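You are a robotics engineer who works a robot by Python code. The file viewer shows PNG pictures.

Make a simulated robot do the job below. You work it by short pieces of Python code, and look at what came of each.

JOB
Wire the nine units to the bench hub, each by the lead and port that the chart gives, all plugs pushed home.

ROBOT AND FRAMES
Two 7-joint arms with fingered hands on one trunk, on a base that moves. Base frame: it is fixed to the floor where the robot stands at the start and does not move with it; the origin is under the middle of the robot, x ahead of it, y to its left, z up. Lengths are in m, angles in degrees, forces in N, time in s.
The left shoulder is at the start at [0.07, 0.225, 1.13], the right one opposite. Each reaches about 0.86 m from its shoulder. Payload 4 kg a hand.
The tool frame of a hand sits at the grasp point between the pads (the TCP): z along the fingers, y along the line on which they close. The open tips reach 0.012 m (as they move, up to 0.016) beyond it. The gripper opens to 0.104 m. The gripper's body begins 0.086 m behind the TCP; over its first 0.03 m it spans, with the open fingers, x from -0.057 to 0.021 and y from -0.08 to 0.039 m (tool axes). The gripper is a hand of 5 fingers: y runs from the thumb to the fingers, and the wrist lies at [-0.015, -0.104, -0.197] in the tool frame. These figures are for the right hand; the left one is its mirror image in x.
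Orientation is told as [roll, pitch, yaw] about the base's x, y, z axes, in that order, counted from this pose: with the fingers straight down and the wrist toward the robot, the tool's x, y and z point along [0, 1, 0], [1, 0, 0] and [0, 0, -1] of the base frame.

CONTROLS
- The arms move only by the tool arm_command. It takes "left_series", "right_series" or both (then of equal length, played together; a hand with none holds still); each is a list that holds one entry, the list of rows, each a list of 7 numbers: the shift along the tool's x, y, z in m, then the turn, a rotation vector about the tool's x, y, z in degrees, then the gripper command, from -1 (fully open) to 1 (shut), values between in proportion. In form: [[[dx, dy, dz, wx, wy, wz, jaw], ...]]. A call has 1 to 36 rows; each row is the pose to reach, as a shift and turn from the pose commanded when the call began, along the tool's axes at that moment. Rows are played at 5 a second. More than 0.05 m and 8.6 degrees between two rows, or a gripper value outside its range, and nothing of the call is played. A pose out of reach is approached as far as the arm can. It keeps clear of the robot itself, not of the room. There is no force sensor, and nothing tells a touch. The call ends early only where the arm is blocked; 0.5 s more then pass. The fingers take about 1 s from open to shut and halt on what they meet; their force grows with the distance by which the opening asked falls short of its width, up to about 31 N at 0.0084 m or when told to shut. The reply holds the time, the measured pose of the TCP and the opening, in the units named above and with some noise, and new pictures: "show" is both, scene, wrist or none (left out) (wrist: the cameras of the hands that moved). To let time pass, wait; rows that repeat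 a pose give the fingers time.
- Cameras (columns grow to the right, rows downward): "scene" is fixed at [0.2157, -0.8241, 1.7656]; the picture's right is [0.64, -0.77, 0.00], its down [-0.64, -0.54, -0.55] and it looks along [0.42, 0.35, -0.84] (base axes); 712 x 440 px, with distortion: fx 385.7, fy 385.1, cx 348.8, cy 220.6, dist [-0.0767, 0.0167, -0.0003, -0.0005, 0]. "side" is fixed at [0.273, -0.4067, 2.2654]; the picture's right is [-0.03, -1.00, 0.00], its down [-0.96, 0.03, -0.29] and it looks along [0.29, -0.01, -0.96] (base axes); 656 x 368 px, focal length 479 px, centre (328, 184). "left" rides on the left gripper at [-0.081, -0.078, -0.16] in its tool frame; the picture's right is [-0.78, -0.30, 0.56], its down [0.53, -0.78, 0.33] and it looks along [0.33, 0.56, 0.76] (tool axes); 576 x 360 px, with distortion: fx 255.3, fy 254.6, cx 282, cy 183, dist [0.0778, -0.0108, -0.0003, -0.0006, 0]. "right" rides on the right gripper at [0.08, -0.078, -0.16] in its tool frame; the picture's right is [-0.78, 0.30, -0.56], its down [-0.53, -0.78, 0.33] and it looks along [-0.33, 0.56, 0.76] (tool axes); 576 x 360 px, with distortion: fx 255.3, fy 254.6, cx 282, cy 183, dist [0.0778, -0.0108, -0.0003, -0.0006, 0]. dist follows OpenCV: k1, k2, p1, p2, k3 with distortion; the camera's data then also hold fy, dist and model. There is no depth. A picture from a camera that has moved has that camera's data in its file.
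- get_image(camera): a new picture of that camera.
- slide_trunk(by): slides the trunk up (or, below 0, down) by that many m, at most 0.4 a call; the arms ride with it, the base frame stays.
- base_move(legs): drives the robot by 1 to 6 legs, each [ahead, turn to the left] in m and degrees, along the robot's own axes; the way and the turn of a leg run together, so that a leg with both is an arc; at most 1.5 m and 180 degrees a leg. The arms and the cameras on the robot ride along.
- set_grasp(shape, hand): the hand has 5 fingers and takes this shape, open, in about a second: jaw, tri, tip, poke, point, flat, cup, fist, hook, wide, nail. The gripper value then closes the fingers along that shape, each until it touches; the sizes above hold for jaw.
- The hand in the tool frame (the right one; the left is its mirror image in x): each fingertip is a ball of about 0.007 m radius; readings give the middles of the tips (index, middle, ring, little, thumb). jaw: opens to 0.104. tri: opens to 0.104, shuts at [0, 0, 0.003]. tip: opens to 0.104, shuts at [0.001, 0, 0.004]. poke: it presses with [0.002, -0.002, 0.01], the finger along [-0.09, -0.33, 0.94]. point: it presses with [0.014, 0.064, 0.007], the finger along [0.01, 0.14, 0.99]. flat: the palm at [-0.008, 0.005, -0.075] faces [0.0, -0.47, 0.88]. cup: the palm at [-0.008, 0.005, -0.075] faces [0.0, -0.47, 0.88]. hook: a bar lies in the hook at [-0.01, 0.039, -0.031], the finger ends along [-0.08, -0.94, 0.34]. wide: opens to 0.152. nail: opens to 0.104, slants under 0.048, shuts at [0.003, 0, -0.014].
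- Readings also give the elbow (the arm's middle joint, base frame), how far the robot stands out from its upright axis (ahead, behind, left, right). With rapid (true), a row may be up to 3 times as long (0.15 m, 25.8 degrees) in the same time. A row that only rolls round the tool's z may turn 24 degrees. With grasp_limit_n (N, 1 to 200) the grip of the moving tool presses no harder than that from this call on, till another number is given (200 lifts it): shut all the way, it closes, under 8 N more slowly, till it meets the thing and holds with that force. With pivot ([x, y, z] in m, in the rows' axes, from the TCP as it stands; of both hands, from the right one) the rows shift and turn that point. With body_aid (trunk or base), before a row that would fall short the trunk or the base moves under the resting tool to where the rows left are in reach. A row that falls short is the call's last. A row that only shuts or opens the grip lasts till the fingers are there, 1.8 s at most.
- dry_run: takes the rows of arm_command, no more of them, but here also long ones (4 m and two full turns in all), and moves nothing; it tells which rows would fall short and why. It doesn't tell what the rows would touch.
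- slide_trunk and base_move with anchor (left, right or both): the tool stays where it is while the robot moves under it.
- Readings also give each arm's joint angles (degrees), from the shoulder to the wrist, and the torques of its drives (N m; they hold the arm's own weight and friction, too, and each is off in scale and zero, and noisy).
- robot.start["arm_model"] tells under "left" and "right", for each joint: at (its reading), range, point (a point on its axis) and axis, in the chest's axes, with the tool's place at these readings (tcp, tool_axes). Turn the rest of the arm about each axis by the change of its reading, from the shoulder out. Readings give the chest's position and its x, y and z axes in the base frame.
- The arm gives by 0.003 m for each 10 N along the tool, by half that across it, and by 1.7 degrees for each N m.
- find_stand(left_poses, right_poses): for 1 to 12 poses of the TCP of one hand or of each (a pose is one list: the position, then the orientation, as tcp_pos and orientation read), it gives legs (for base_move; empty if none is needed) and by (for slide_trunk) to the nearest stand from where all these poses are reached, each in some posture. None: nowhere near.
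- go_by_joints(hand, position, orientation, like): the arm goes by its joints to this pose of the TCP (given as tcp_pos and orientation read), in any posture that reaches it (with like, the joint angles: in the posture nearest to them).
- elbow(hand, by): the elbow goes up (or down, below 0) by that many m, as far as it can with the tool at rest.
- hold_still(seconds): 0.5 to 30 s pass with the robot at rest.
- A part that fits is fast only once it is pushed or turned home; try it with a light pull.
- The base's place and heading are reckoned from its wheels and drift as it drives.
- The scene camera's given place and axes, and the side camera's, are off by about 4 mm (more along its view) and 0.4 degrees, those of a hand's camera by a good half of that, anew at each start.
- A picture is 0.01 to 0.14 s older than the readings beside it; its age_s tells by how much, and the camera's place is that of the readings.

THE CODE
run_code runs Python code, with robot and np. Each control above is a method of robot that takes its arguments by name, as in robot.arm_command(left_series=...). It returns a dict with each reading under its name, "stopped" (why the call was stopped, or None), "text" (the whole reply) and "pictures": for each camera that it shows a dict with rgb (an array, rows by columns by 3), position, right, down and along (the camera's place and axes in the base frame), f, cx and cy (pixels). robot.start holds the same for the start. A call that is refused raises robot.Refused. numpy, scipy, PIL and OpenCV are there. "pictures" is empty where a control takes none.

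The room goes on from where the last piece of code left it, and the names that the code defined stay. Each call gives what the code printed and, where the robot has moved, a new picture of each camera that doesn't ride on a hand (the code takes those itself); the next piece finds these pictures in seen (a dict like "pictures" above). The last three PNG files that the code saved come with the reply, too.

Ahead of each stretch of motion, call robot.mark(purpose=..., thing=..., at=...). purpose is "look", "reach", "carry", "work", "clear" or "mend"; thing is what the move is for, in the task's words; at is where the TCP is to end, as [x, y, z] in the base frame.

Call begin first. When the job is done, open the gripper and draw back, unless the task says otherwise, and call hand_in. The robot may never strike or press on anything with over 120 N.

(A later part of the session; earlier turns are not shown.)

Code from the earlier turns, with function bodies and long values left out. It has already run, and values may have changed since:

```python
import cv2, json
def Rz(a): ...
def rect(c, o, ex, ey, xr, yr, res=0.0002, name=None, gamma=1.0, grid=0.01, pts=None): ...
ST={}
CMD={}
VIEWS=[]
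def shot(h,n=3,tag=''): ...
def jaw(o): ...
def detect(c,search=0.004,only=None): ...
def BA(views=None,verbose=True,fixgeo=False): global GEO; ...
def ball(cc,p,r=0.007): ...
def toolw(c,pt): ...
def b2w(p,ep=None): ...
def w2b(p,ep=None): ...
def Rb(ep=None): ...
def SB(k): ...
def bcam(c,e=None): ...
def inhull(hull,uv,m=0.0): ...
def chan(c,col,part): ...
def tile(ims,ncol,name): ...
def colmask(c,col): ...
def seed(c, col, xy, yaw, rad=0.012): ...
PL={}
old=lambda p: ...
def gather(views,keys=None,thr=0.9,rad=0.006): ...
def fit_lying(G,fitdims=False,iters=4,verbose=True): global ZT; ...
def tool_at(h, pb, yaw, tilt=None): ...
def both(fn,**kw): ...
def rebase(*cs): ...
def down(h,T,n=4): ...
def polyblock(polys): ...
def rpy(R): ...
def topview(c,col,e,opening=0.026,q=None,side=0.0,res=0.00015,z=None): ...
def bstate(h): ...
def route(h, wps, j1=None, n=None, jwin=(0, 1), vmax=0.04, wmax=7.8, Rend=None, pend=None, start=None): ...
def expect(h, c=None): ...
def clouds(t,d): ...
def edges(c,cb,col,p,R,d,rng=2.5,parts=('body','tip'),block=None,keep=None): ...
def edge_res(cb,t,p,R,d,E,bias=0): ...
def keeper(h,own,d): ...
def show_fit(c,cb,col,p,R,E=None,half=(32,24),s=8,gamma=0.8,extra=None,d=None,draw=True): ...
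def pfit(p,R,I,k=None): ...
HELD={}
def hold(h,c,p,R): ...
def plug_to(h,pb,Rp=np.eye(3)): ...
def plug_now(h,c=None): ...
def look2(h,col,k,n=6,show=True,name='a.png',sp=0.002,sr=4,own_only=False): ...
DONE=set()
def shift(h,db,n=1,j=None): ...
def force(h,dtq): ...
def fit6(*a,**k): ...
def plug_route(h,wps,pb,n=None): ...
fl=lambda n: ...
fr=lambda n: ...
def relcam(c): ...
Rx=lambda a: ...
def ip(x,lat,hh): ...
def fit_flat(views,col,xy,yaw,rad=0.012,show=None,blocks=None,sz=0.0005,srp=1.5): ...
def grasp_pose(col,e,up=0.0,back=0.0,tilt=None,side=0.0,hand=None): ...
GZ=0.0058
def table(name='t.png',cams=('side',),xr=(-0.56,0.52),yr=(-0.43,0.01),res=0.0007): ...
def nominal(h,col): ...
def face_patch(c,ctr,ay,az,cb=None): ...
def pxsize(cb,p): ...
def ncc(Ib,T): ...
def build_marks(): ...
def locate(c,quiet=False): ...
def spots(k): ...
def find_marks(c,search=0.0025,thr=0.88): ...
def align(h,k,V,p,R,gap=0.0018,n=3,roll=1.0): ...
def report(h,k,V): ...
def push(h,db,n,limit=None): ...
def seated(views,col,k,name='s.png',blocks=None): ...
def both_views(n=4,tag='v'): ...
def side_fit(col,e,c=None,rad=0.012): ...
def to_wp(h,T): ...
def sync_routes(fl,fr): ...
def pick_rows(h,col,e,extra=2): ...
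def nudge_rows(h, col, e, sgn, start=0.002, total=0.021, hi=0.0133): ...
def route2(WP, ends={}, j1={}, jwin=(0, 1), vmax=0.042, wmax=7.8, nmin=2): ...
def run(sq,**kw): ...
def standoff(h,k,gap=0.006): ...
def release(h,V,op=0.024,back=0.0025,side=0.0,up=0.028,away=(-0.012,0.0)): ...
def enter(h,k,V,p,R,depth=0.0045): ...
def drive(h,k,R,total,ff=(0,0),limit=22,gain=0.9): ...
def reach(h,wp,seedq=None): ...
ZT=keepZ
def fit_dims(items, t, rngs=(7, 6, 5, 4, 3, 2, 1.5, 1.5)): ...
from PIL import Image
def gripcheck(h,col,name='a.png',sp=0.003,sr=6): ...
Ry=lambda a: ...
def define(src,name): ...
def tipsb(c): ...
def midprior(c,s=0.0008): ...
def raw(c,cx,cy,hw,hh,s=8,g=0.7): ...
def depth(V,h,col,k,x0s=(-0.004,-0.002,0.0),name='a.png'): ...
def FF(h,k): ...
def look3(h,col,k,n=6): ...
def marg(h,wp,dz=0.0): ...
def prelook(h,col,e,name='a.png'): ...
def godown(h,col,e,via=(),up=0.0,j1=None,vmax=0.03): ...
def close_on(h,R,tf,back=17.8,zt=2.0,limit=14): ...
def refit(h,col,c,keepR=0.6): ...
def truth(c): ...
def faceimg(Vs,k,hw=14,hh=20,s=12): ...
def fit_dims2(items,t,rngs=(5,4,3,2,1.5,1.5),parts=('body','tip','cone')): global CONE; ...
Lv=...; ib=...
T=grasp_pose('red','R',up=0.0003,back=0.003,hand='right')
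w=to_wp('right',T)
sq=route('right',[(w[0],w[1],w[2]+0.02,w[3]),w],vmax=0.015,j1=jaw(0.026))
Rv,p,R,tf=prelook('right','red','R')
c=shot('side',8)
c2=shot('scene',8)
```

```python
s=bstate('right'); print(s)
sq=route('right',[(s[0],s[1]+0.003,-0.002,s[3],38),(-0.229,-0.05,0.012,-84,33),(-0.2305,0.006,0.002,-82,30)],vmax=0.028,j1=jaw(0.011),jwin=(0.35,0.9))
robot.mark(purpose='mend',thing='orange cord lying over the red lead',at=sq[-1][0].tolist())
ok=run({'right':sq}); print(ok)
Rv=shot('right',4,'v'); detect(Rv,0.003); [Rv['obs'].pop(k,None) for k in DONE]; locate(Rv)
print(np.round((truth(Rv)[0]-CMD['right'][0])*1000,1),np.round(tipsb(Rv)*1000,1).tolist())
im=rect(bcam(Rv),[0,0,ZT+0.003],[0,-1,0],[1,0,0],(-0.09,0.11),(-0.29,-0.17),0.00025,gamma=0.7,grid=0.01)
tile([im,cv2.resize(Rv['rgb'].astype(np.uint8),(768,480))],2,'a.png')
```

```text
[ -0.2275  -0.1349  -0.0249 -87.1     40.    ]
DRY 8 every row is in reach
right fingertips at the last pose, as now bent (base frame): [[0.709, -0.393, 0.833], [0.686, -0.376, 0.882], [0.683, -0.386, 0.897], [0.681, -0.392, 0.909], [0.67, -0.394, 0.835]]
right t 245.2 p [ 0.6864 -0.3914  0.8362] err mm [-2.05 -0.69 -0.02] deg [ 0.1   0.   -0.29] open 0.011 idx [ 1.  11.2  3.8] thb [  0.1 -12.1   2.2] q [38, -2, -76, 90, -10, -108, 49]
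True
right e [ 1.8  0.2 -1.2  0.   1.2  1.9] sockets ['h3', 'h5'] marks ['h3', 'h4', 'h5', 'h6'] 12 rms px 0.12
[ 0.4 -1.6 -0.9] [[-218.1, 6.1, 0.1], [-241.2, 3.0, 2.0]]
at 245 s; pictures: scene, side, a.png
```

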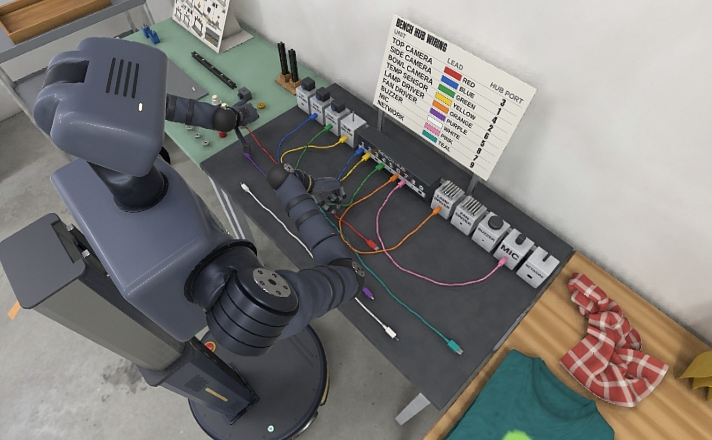

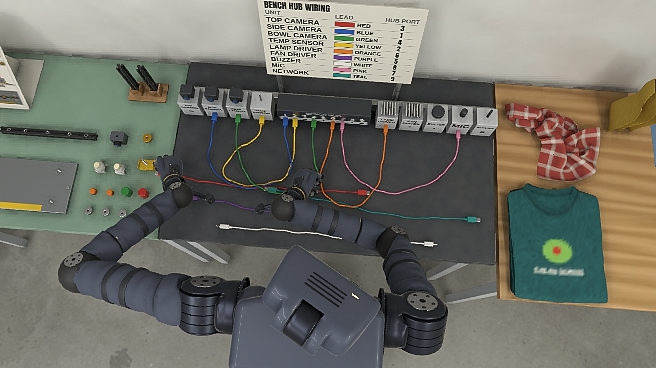

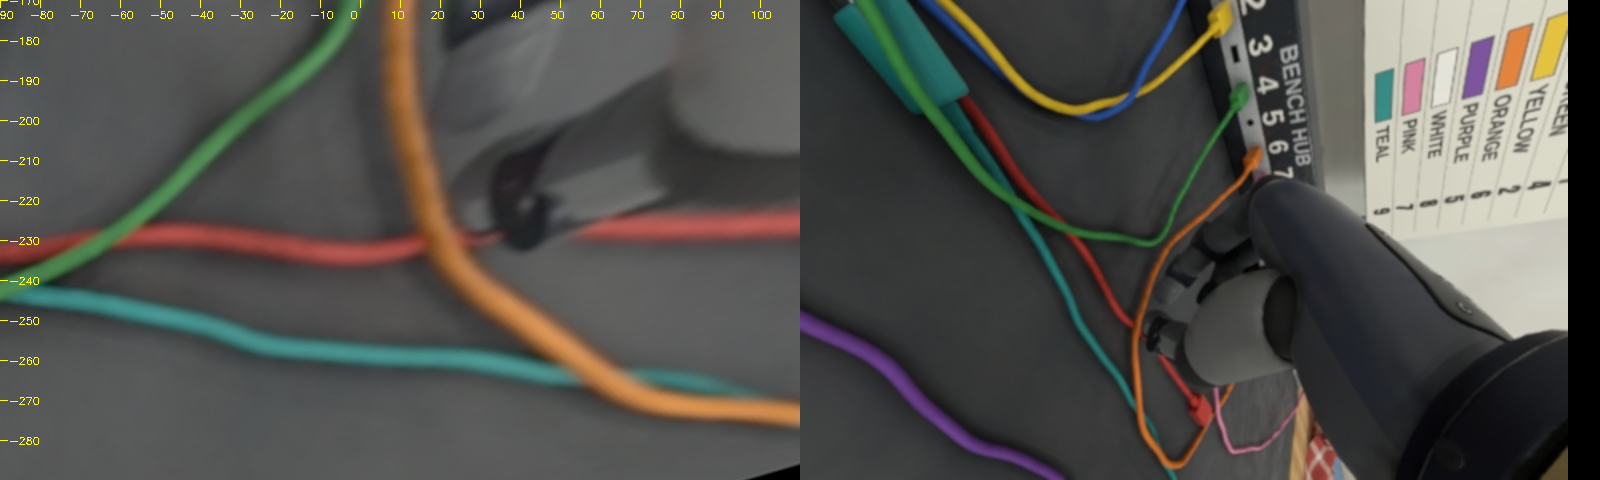

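```python
a=route('right',[(-0.232,0.0115,-0.008,-82,30),(-0.2325,0.0115,-0.0212,-82,30)],vmax=0.012)
print(run({'right':a}))
sl=bstate('left'); print(sl)
sq=route2({'right':[(-0.2295,-0.045,-0.0212,-85,38),(-0.227,-0.107,-0.0212,-87,40)],'left':[(sl[0],0.512,0.039,90),(sl[0],0.513,0.04,90)]},j1={'right':jaw(0.026)},jwin=(0.2,0.5),vmax=0.011)
print(len(sq['right']),run(sq))
Rv=shot('right',4,'v'); detect(Rv,0.003); [Rv['obs'].pop(k,None) for k in DONE]; locate(Rv)
print(np.round((truth(Rv)[0]-CMD['right'][0])*1000,1),np.round(tipsb(Rv)*1000,1).tolist())
c=shot('side',8); VIEWS.pop(); c2=shot('scene',8); VIEWS.pop()
tile([rect(bcam(x),[0,0,ZT+0.004],[0,-1,0],[1,0,0],(-0.2,0.25),(-0.33,-0.08),0.0005,gamma=0.7,grid=0.02) for x in (c,c2)],2,'a.png')
tile([raw(Rv,260,230,70,60,6,0.6)],1,'b.png')
```

```text
DRY 2 every row is in reach
right fingertips at the last pose, as now bent (base frame): [[0.7, -0.387, 0.81], [0.685, -0.369, 0.859], [0.682, -0.379, 0.875], [0.681, -0.386, 0.885], [0.677, -0.387, 0.812]]
right t 246.0 p [ 0.6881 -0.3852  0.8128] err mm [ 0.99 -0.18 -0.22] deg [ 0.1   0.1  -0.19] open 0.0116 idx [ 1.1 12.2  4.3] thb [  0.2 -13.4   2.3] q [39, -2, -79, 86, -8, -106, 54]
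True
[-0.2278  0.4821  0.0161 89.9546 40.3132]
DRY 12 every row is in reach
left fingertips at the last pose, as now bent (base frame): [[0.766, 0.11, 0.87], [0.745, 0.079, 0.924], [0.744, 0.087, 0.941], [0.744, 0.094, 0.951], [0.739, 0.113, 0.873]]
right fingertips at the last pose, as now bent (base frame): [[0.691, -0.506, 0.81], [0.677, -0.479, 0.854], [0.674, -0.487, 0.871], [0.673, -0.492, 0.885], [0.666, -0.504, 0.811]]
left t 248.9 p [0.7522 0.1103 0.8744] err mm [1.05 0.63 0.41] deg [ 0.3  -0.04 -0.19] open 0.0146 idx [-1.8 13.8  4. ] thb [ -1.4 -11.8   2. ] q [27, 81, -58, 110, 11, -60, 46]
right t 248.9 p [ 0.681  -0.5015  0.8143] err mm [2.36 1.43 1.51] deg [ 0.31  0.08 -0.09] open 0.0282 idx [-0.8 22.2  3.5] thb [ -0.3 -16.    1.6] q [41, 11, -81, 95, -8, -112, 52]
12 True
right e [-0.9  1.2 -0.4  0.7 -0.6 -0.7] sockets ['h8', 'h9'] marks ['lamp'] 5 rms px 0.15
[1.3 0.8 0.2] [[-202.8, -106.2, -20.6], [-241.0, -106.5, -19.4]]
at 250 s; pictures: scene, side, a.png, b.png
```

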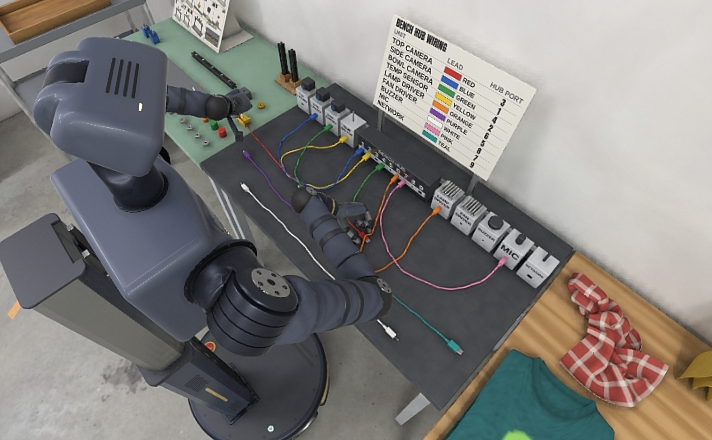

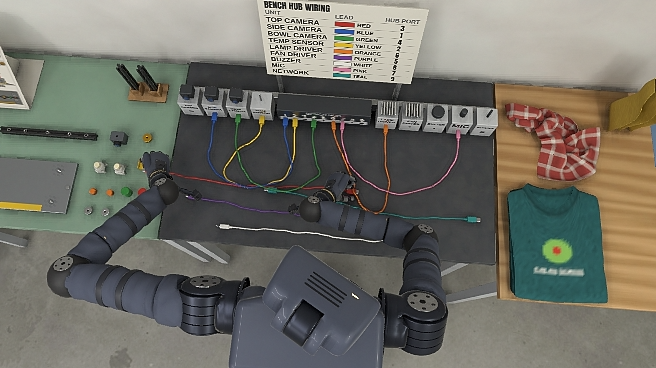

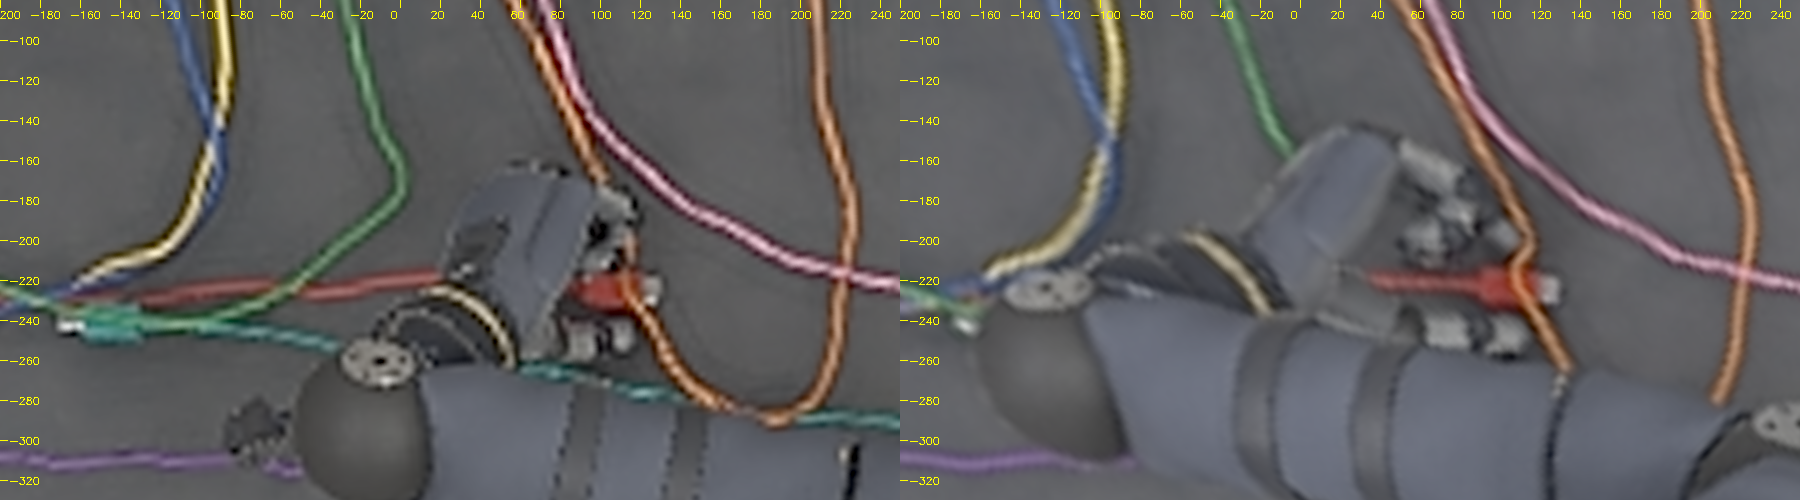

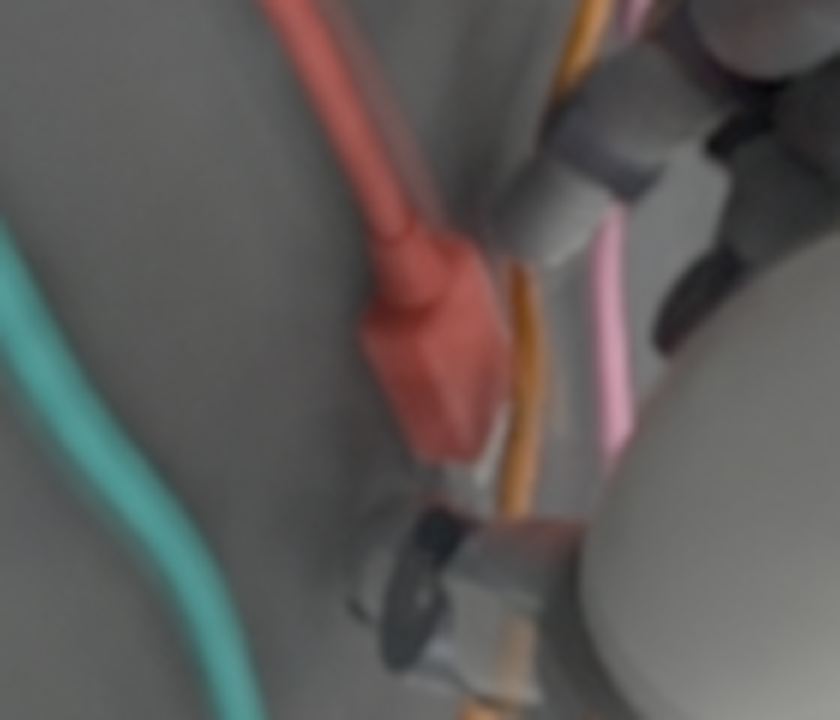

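```python
Rv=shot('right',6,'v'); detect(Rv,0.003); [Rv['obs'].pop(k,None) for k in DONE]; locate(Rv)
print(np.round((truth(Rv)[0]-CMD['right'][0])*1000,1),np.round(tipsb(Rv)*1000,1).tolist())
c=shot('side',8); VIEWS.pop(); c2=shot('scene',8); VIEWS.pop()
tile([rect(bcam(x),[0,0,ZT+0.004],[0,-1,0],[1,0,0],(-0.2,0.25),(-0.33,-0.08),0.0005,gamma=0.7,grid=0.02) for x in (c,c2)],2,'a.png')
PL['red','R'],ib=fit_flat([Rv],'red',[-0.225,-0.121],-90,rad=0.008)
tile([raw(Rv,260,230,70,60,6,0.6)]+ib,2,'b.png')
```

```text
right e [-0.6  1.4 -0.3  0.3 -0.4  0.2] sockets ['h8', 'h9'] marks ['lamp'] 6 rms px 0.12
[1.2 0.5 0. ] [[-202.8, -106.6, -20.8], [-241.1, -106.9, -19.6]]
red 0.98 front [-225.95 -120.1   -27.59] rpy [ -3.    1.7 -93.2] tip [-226.49 -129.78  -27.88] +- [0.37 0.79 0.35] [0.8 0.5 0.6] [104] 0.48
at 250 s; pictures: a.png, b.png
```

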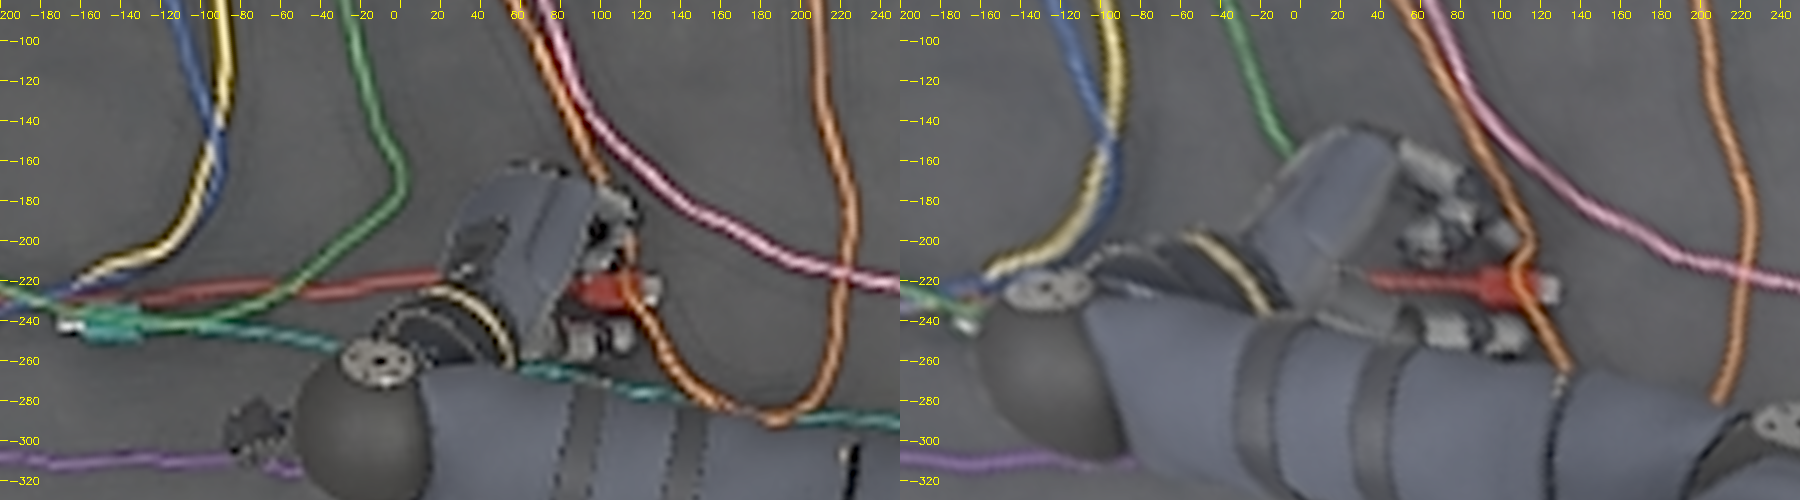

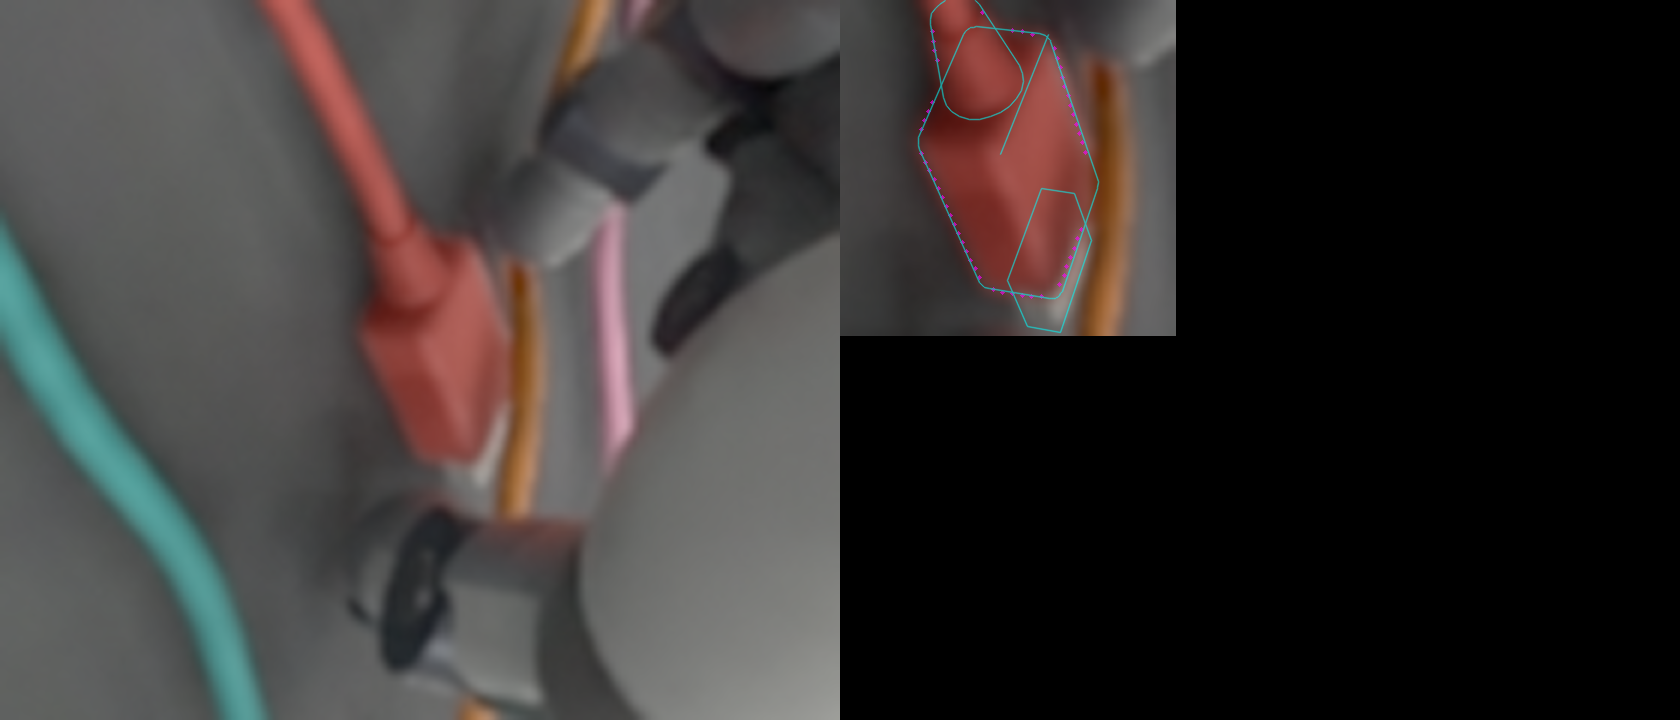

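```python
s=bstate('right')
a=route('right',[(s[0]-0.002,-0.131,-0.0218,-91,24)],vmax=0.007,n=4)
keep=CMD['right']; CMD['right']=list(a[-1])
T=grasp_pose('red','R',up=0.0003,back=0.003,hand='right'); w=to_wp('right',T)
b=route('right',[(w[0]-0.001,-0.115,-0.021,-92,28),(w[0]-0.001,w[1]-0.0005,w[2],-92.5,40)],vmax=0.008,n=5); CMD['right']=keep
print(run({'right':a+b}))
robot.mark(purpose='reach',thing='red lead, plug for hub port 3',at=T[0].tolist())
Rv,p,R,tf=prelook('right','red','R')
c=shot('side',8); VIEWS.pop(); c2=shot('scene',8); VIEWS.pop()
tile([rect(bcam(x),[0,0,ZT+0.004],[0,-1,0],[1,0,0],(-0.2,0.25),(-0.33,-0.08),0.0005,gamma=0.7,grid=0.02) for x in (c,c2)],2,'b.png')
```

```text
DRY 9 every row is in reach
right fingertips at the last pose, as now bent (base frame): [[0.704, -0.504, 0.806], [0.682, -0.471, 0.853], [0.678, -0.479, 0.869], [0.675, -0.483, 0.881], [0.657, -0.495, 0.807]]
right t 251.9 p [ 0.6819 -0.4975  0.8131] err mm [ 1.12 -1.16  4.01] deg [-0.13 -0.18 -0.69] open 0.0245 idx [ 0.6 19.7  3.3] thb [  0.6 -20.6   2.6] q [40, 8, -80, 90, -8, -115, 55]
True
right e [-0.1  2.6  0.1  0.1 -1.3  1.2] sockets ['h8', 'h9'] marks ['lamp'] 10 rms px 0.12
front [-227.04 -113.14  -26.93] rpy [  -0.6    0.2 -103.6] tip [-229.32 -122.56  -26.97] +- [1.9  1.11 0.85] [2.8 1.4 3.5] [9] 0.87
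hand off [ 0.2 -0.9  2.9] tips in plug frame [[-15.8, 18.8, 4.9], [-8.9, -20.9, 4.9]]
at 252 s; pictures: scene, side, a.png, b.png
```

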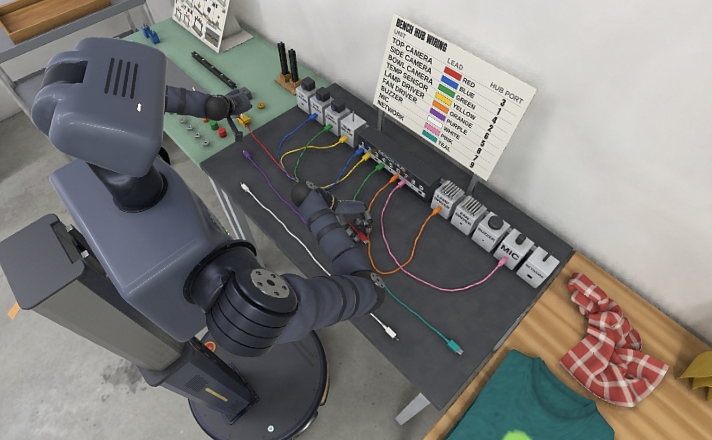

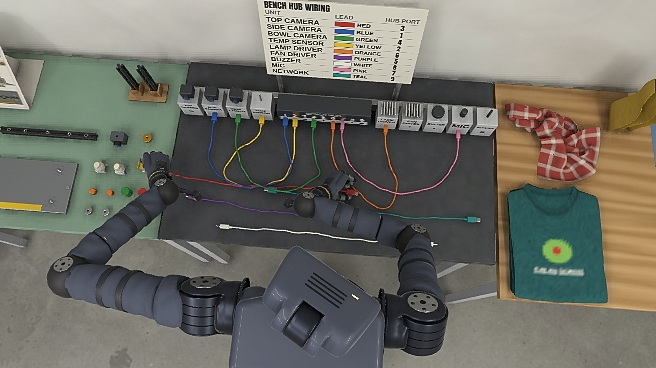

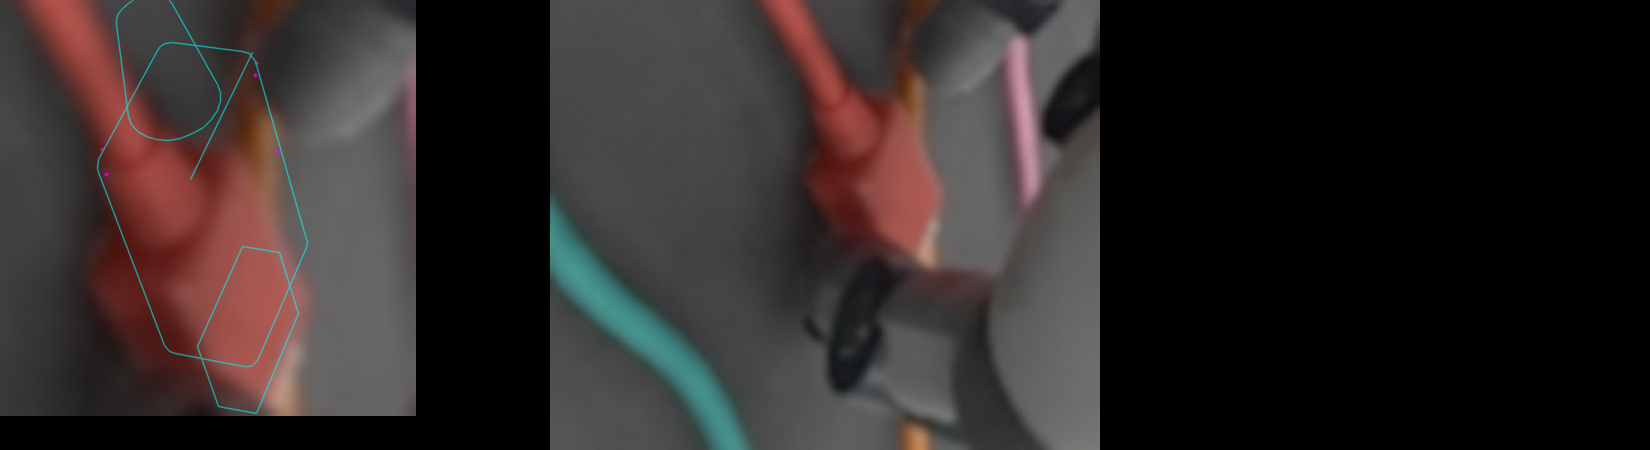

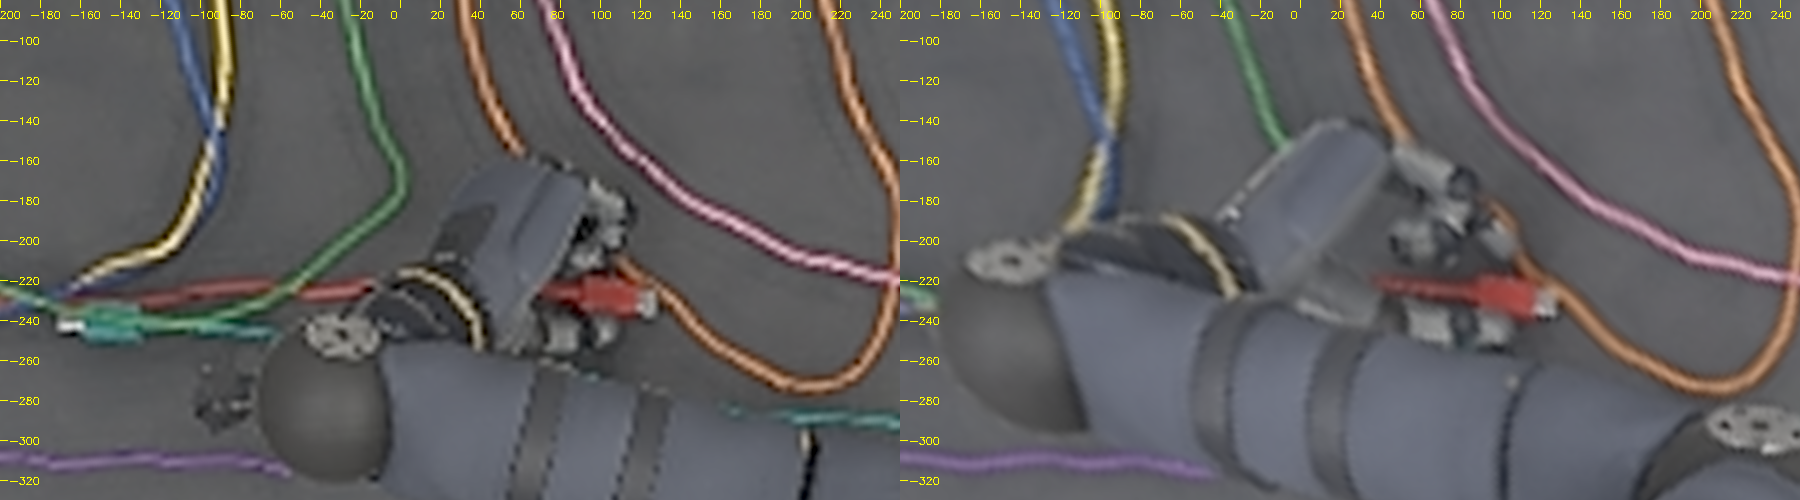

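```python
ims=[]
for x,y,yw in[(-0.2305,-0.1205,-99),(-0.232,-0.1195,-103)]:
    p,R,I=fit6([Rv],'red',np.array([x,y,ZT+0.0042]),Rz(yw),h='right',sp=[0.004,0.004,0.0005],sr=[3,1.5,6],soff=0.2,rng0=3.5,iters=8); pfit(p,R,I)
    tf=(tipsb(Rv)-p)@R*1000; print(np.round(tf,1).tolist())
    ims.append(show_fit(Rv,I['cbs'][0],'red',p,R,I['E'][0],half=(26,26),s=8,gamma=0.7))
tile(ims+[raw(Rv,272,205,40,35,6,0.55)],3,'a.png'); print(bstate('right'))
```

```text
front [-231.44 -118.96  -27.05] rpy [ -0.5   0.5 -96.4] tip [-232.53 -128.6   -27.13] +- [0.5  1.01 0.42] [1.7 0.6 0.6] [43] 0.24
[[-19.6, 24.3, 4.9], [-17.8, -15.9, 5.0]]
front [-231.46 -118.91  -27.04] rpy [ -0.5   0.5 -96.5] tip [-232.56 -128.55  -27.12] +- [0.49 1.01 0.41] [1.6 0.6 0.6] [44] 0.27
[[-19.6, 24.3, 4.9], [-17.7, -15.9, 5.0]]
[ -0.2258  -0.1001  -0.0249 -92.5     40.    ]
at 252 s; pictures: a.png
```

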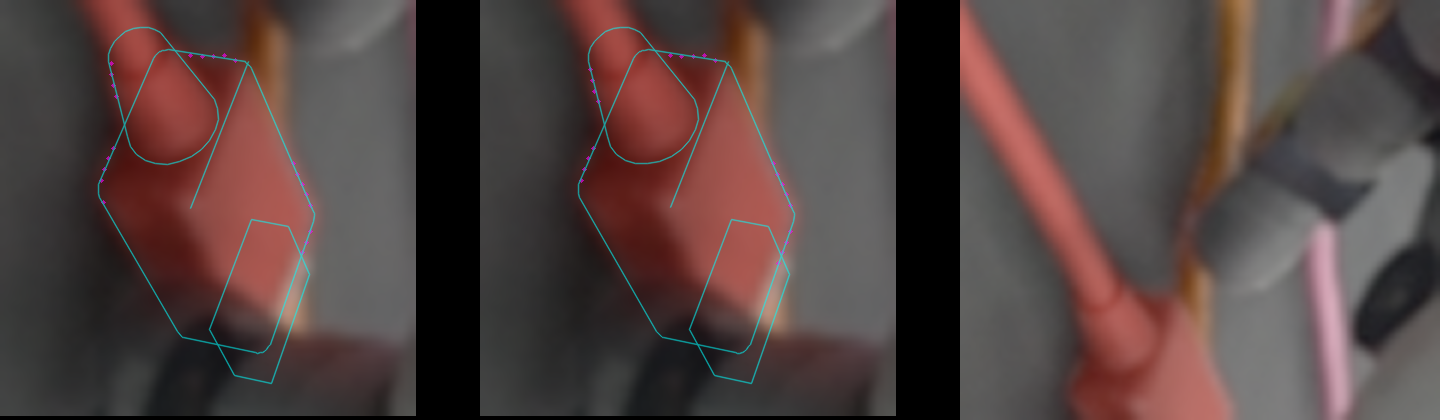

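```python
PL['red','R']=np.array([p[0],p[1],-96.4]); s=bstate('right')
w=to_wp('right',grasp_pose('red','R',up=0.0,back=0.004,hand='right'))
a=route('right',[(s[0],s[1],-0.017,-93)],vmax=0.01,n=2)
keep=CMD['right']; CMD['right']=list(a[-1])
b=route('right',[(w[0]-0.0005,w[1]+0.0008,-0.0175,-96),(w[0]-0.0005,w[1]+0.0008,w[2],-96)],vmax=0.005,n=4,j1=jaw(0.0195),jwin=(0,0.5)); CMD['right']=keep
print(run({'right':a+b}))
Rv,p,R,tf=prelook('right','red','R')
tile([raw(Rv,272,205,40,35,6,0.55)],1,'b.png')
```

```text
DRY 6 every row is in reach
right fingertips at the last pose, as now bent (base frame): [[0.697, -0.5, 0.806], [0.68, -0.47, 0.851], [0.675, -0.476, 0.868], [0.674, -0.479, 0.88], [0.658, -0.49, 0.807]]
right t 253.7 p [ 0.6792 -0.4921  0.8139] err mm [1.67 0.5  5.11] deg [ 0.29 -0.07 -0.49] open 0.0196 idx [ 1.1 13.   1.1] thb [-3.9 -9.  -0.2] q [32, 3, -69, 88, -20, -115, 47]
True
right e [-0.   1.7 -1.  -0.3  0.6  1. ] sockets ['h8', 'h9'] marks ['lamp'] 16 rms px 0.11
front [-233.07 -117.1   -26.68] rpy [   0.1    0.3 -101.8] tip [-235.05 -126.6   -26.73] +- [1.03 1.01 0.77] [1.8 1.3 1.7] [35] 0.25
hand off [2.  2.1 5. ] tips in plug frame [[-26.3, 14.1, 7.4], [-21.3, -7.5, 11.6]]
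at 254 s; pictures: scene, side, a.png, b.png
```

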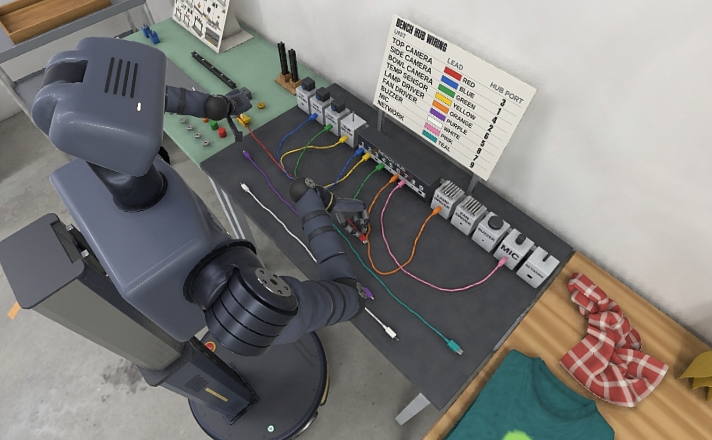

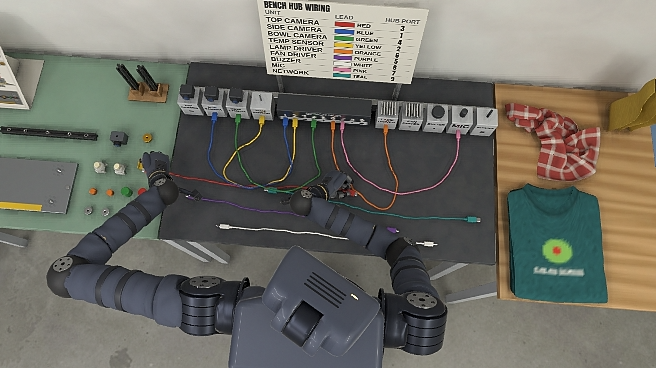

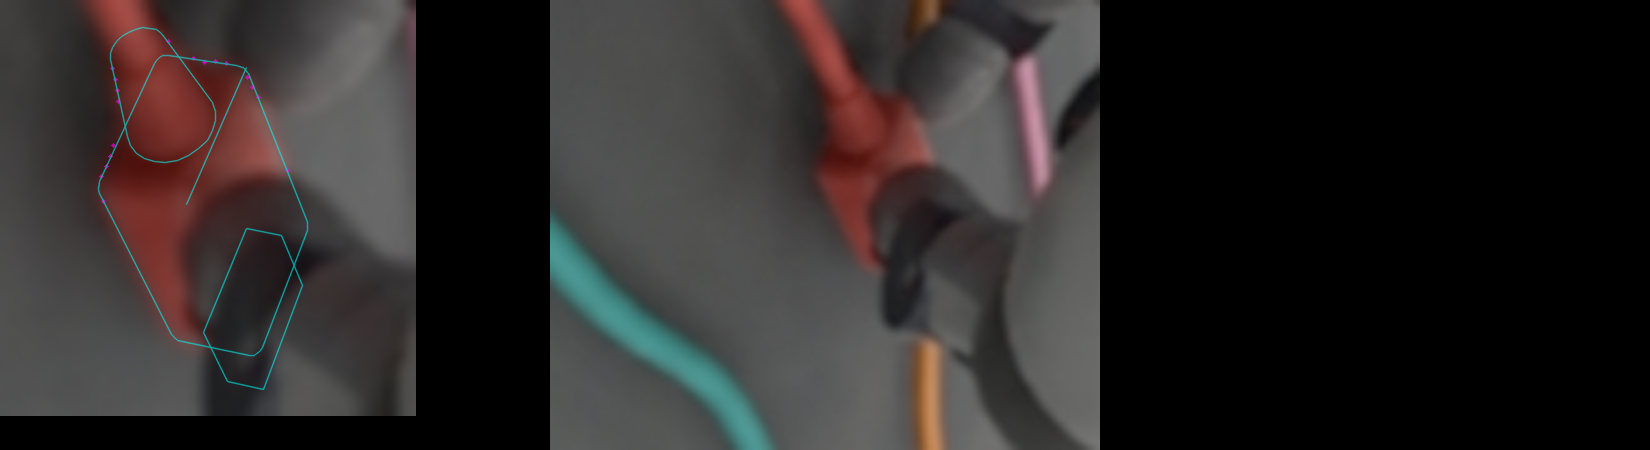

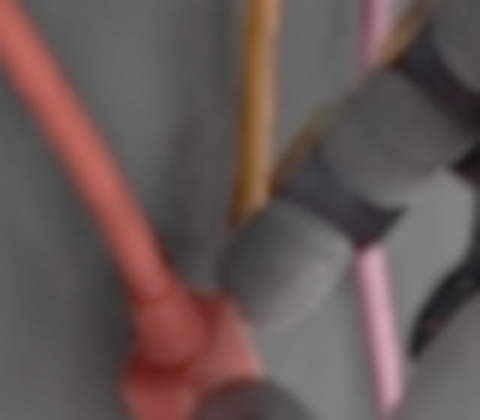

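```python
PL['red','R']=np.array([p[0],p[1],-100.5]); s=bstate('right')
wp=lambda s_,hh:to_wp('right',grasp_pose('red','R',hh-GZ,back=0.003,side=-s_,hand='right'))
a=route('right',[(s[0],s[1],-0.011,s[3])],vmax=0.01,n=2)
keep=CMD['right']; CMD['right']=list(a[-1])
b=route('right',[wp(0.0012,0.02)],vmax=0.01,n=2,j1=jaw(0.026),jwin=(0,0.5)); CMD['right']=list(b[-1])
c_=route('right',[wp(0.0015,0.0125),wp(0.006,0.0105),wp(0.0085,GZ)],vmax=0.005,n=5); CMD['right']=keep
print(run({'right':a+b+c_}))
PL['red','R'][0]-=0.0035
Rv,p,R,tf=prelook('right','red','R')
tile([raw(Rv,272,205,40,35,6,0.55)],1,'b.png')
```

```text
DRY 9 every row is in reach
right fingertips at the last pose, as now bent (base frame): [[0.683, -0.495, 0.807], [0.676, -0.463, 0.856], [0.67, -0.469, 0.873], [0.668, -0.474, 0.884], [0.661, -0.49, 0.811]]
right t 256.0 p [ 0.6705 -0.4908  0.8116] err mm [ 0.78 -0.41  2.81] deg [ 0.07 -0.13 -0.29] open 0.0268 idx [ 0.6 20.6  3.8] thb [ -1.1 -20.7   3.1] q [25, -1, -60, 86, -32, -114, 42]
True
right e [-0.3  0.4 -0.6 -1.1 -0.2  1.1] sockets ['h8', 'h9'] marks ['fan', 'lamp'] 25 rms px 0.11
front [-240.88 -115.51  -27.09] rpy [   1.     1.4 -102.8] tip [-243.04 -124.96  -27.33] +- [0.44 1.06 0.41] [1.8 0.5 0.7] [45] 0.39
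hand off [0.4 1.  1.6] tips in plug frame [[-21.8, 20.1, 2.0], [-19.4, -21.1, 4.3]]
at 256 s; pictures: scene, side, a.png, b.png
```

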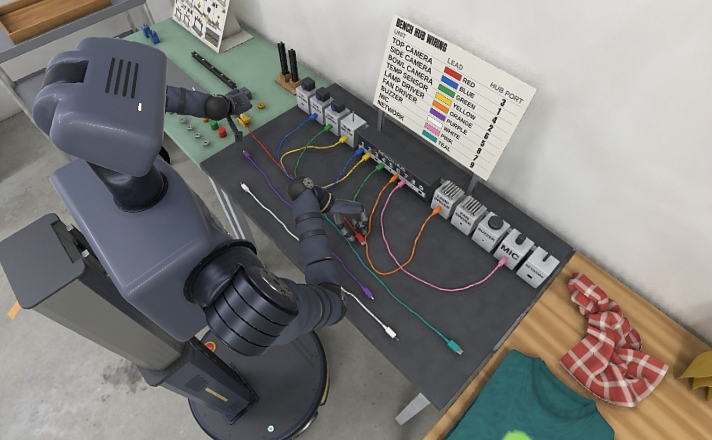

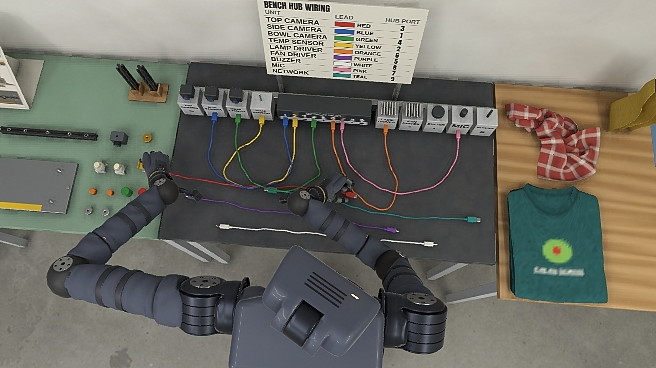

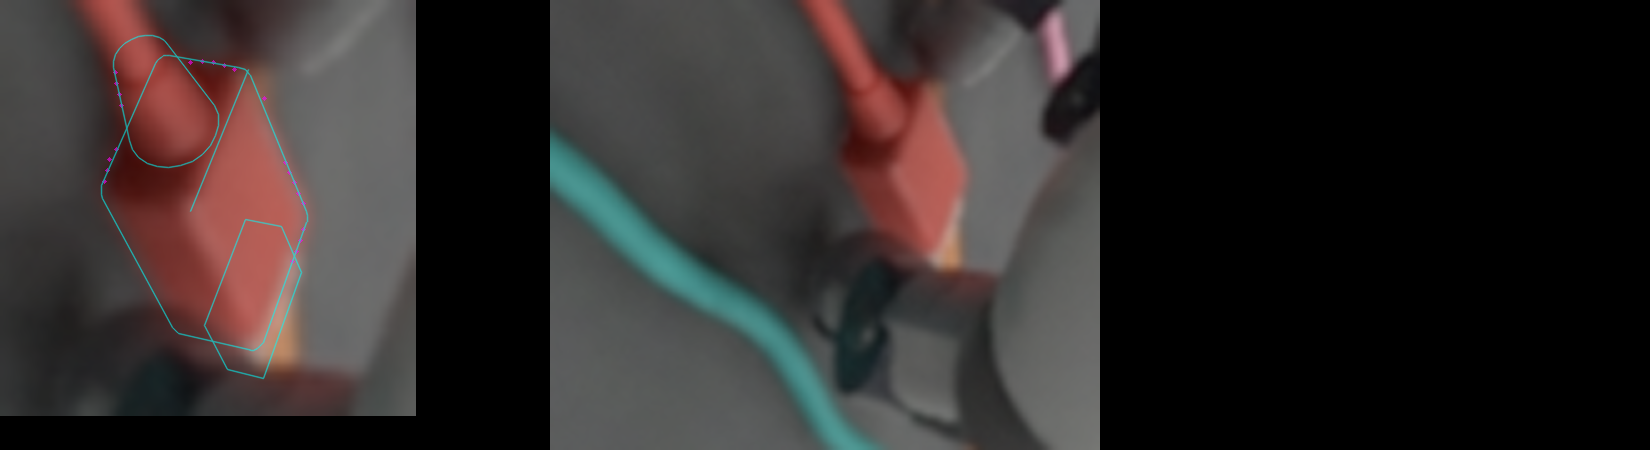

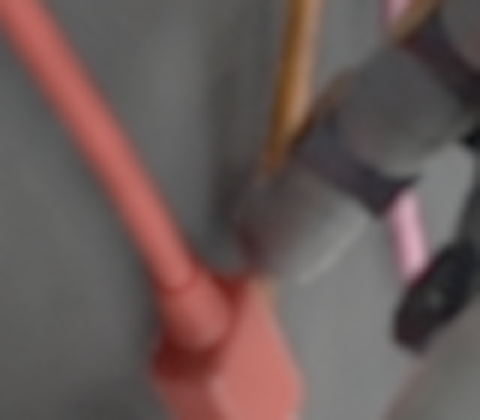

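```python
close_on('right',R,tf,back=20.5,zt=2.8)
tp=np.array(ST['right_fingertips']); d=(tp[0,1]-tp[4,1])*1000; print('tips',d)
s=bstate('right'); l=bstate('left'); print(s,l)
if d>24:
    WP={'right':[(s[0],s[1]-0.001,-0.012,-95,39),(-0.24,-0.105,0.03,-86,37),(-0.262,-0.113,0.062,-83,36),(-0.305,-0.118,0.066,-82,36)],
        'left':[(l[0],l[1]-0.001,0.042,90),(-0.235,0.507,0.055,89),(-0.26,0.499,0.066,88),(-0.303,0.494,0.068,88)]}
    sq=route2(WP,vmax=0.02)
    print(max(np.linalg.norm(np.array(to_wp('left',a))[:3]-np.array(to_wp('right',b))[:3]) for a,b in zip(sq['left'],sq['right'])))
    robot.mark(purpose='carry',thing='red lead, out from under the other leads',at=sq['right'][-1][0].tolist())
    ok=run(sq); print(ok)
    if ok:
        Lv,Rv=both_views()
        nominal('right','red'); q_,Q_=HELD['right']; HELD['right']=(q_+Q_[:,0]*0.003,Q_)
        refit('left','red',Lv); refit('right','red',Rv)
        Image.fromarray(np.hstack([Lv['rgb'],Rv['rgb']]).astype(np.uint8)).resize((1728,540)).save('b.png')
        c=table()
```

```text
right t 257.3 p [ 0.6712 -0.4905  0.8109] err mm [1.04 0.14 2.44] deg [-0.03 -0.1  -0.29] open 0.0164 idx [ 0.6 12.8  2.6] thb [  0.6 -13.9   2.3] q [25, -1, -60, 86, -32, -114, 42]
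tips 26.700000000000003
[  -0.2372   -0.0956   -0.0255 -100.5      40.    ] [-0.2278  0.513   0.04   90.     40.    ]
0.6125116034211973
DRY 9 every row is in reach
left fingertips at the last pose, as now bent (base frame): [[0.689, 0.1, 0.899], [0.667, 0.069, 0.952], [0.666, 0.078, 0.969], [0.666, 0.085, 0.979], [0.662, 0.103, 0.9]]
right fingertips at the last pose, as now bent (base frame): [[0.614, -0.505, 0.897], [0.597, -0.479, 0.952], [0.595, -0.487, 0.967], [0.594, -0.494, 0.978], [0.588, -0.506, 0.899]]
left t 259.8 p [0.675  0.1009 0.9006] err mm [ 0.87  1.19 -1.39] deg [-0.1   0.02 -0.09] open 0.0143 idx [-0.1 14.5  3.4] thb [ -0.2 -12.1   2.3] q [22, 95, -63, 126, 5, -61, 59]
right t 259.8 p [ 0.602  -0.5036  0.9016] err mm [2.24 1.11 1.51] deg [ 0.2   0.   -0.69] open 0.0171 idx [ 0.6 12.8  2.6] thb [  0.4 -14.5   2.2] q [12, 5, -57, 123, -41, -115, 15]
True
left e [0. 0. 0. 0. 0. 0.] sockets [] marks [] 0 rms px None
right e [-0.3  0.2 -0.4  0.8  0.6 -0.1] sockets ['h8', 'h9'] marks ['lamp'] 15 rms px 0.09
left rel [ 1.9 -1.6  1.5] front [-299.83  511.75   62.59] rpy [ 5.8 -2.  88.6] tip [-299.6   521.44   62.92] +- [0.74 1.29 0.55] [1.3 0.5 0.7] [45] 0.31
   tips [[-17.9, -12.2, 5.2], [-18.3, 14.3, 3.3]]
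right rel [-1.5 -1.4 -1.3] front [-301.56 -138.15   61.66] rpy [ -1.4   2.7 -83.5] tip [-300.47 -147.78   61.21] +- [0.87 1.28 0.67] [1.7 0.6 0.7] [47] 0.51
   tips [[-22.9, 13.2, 4.8], [-22.4, -14.1, 4.5]]
at 260 s; pictures: scene, side, b.png, t.png
```

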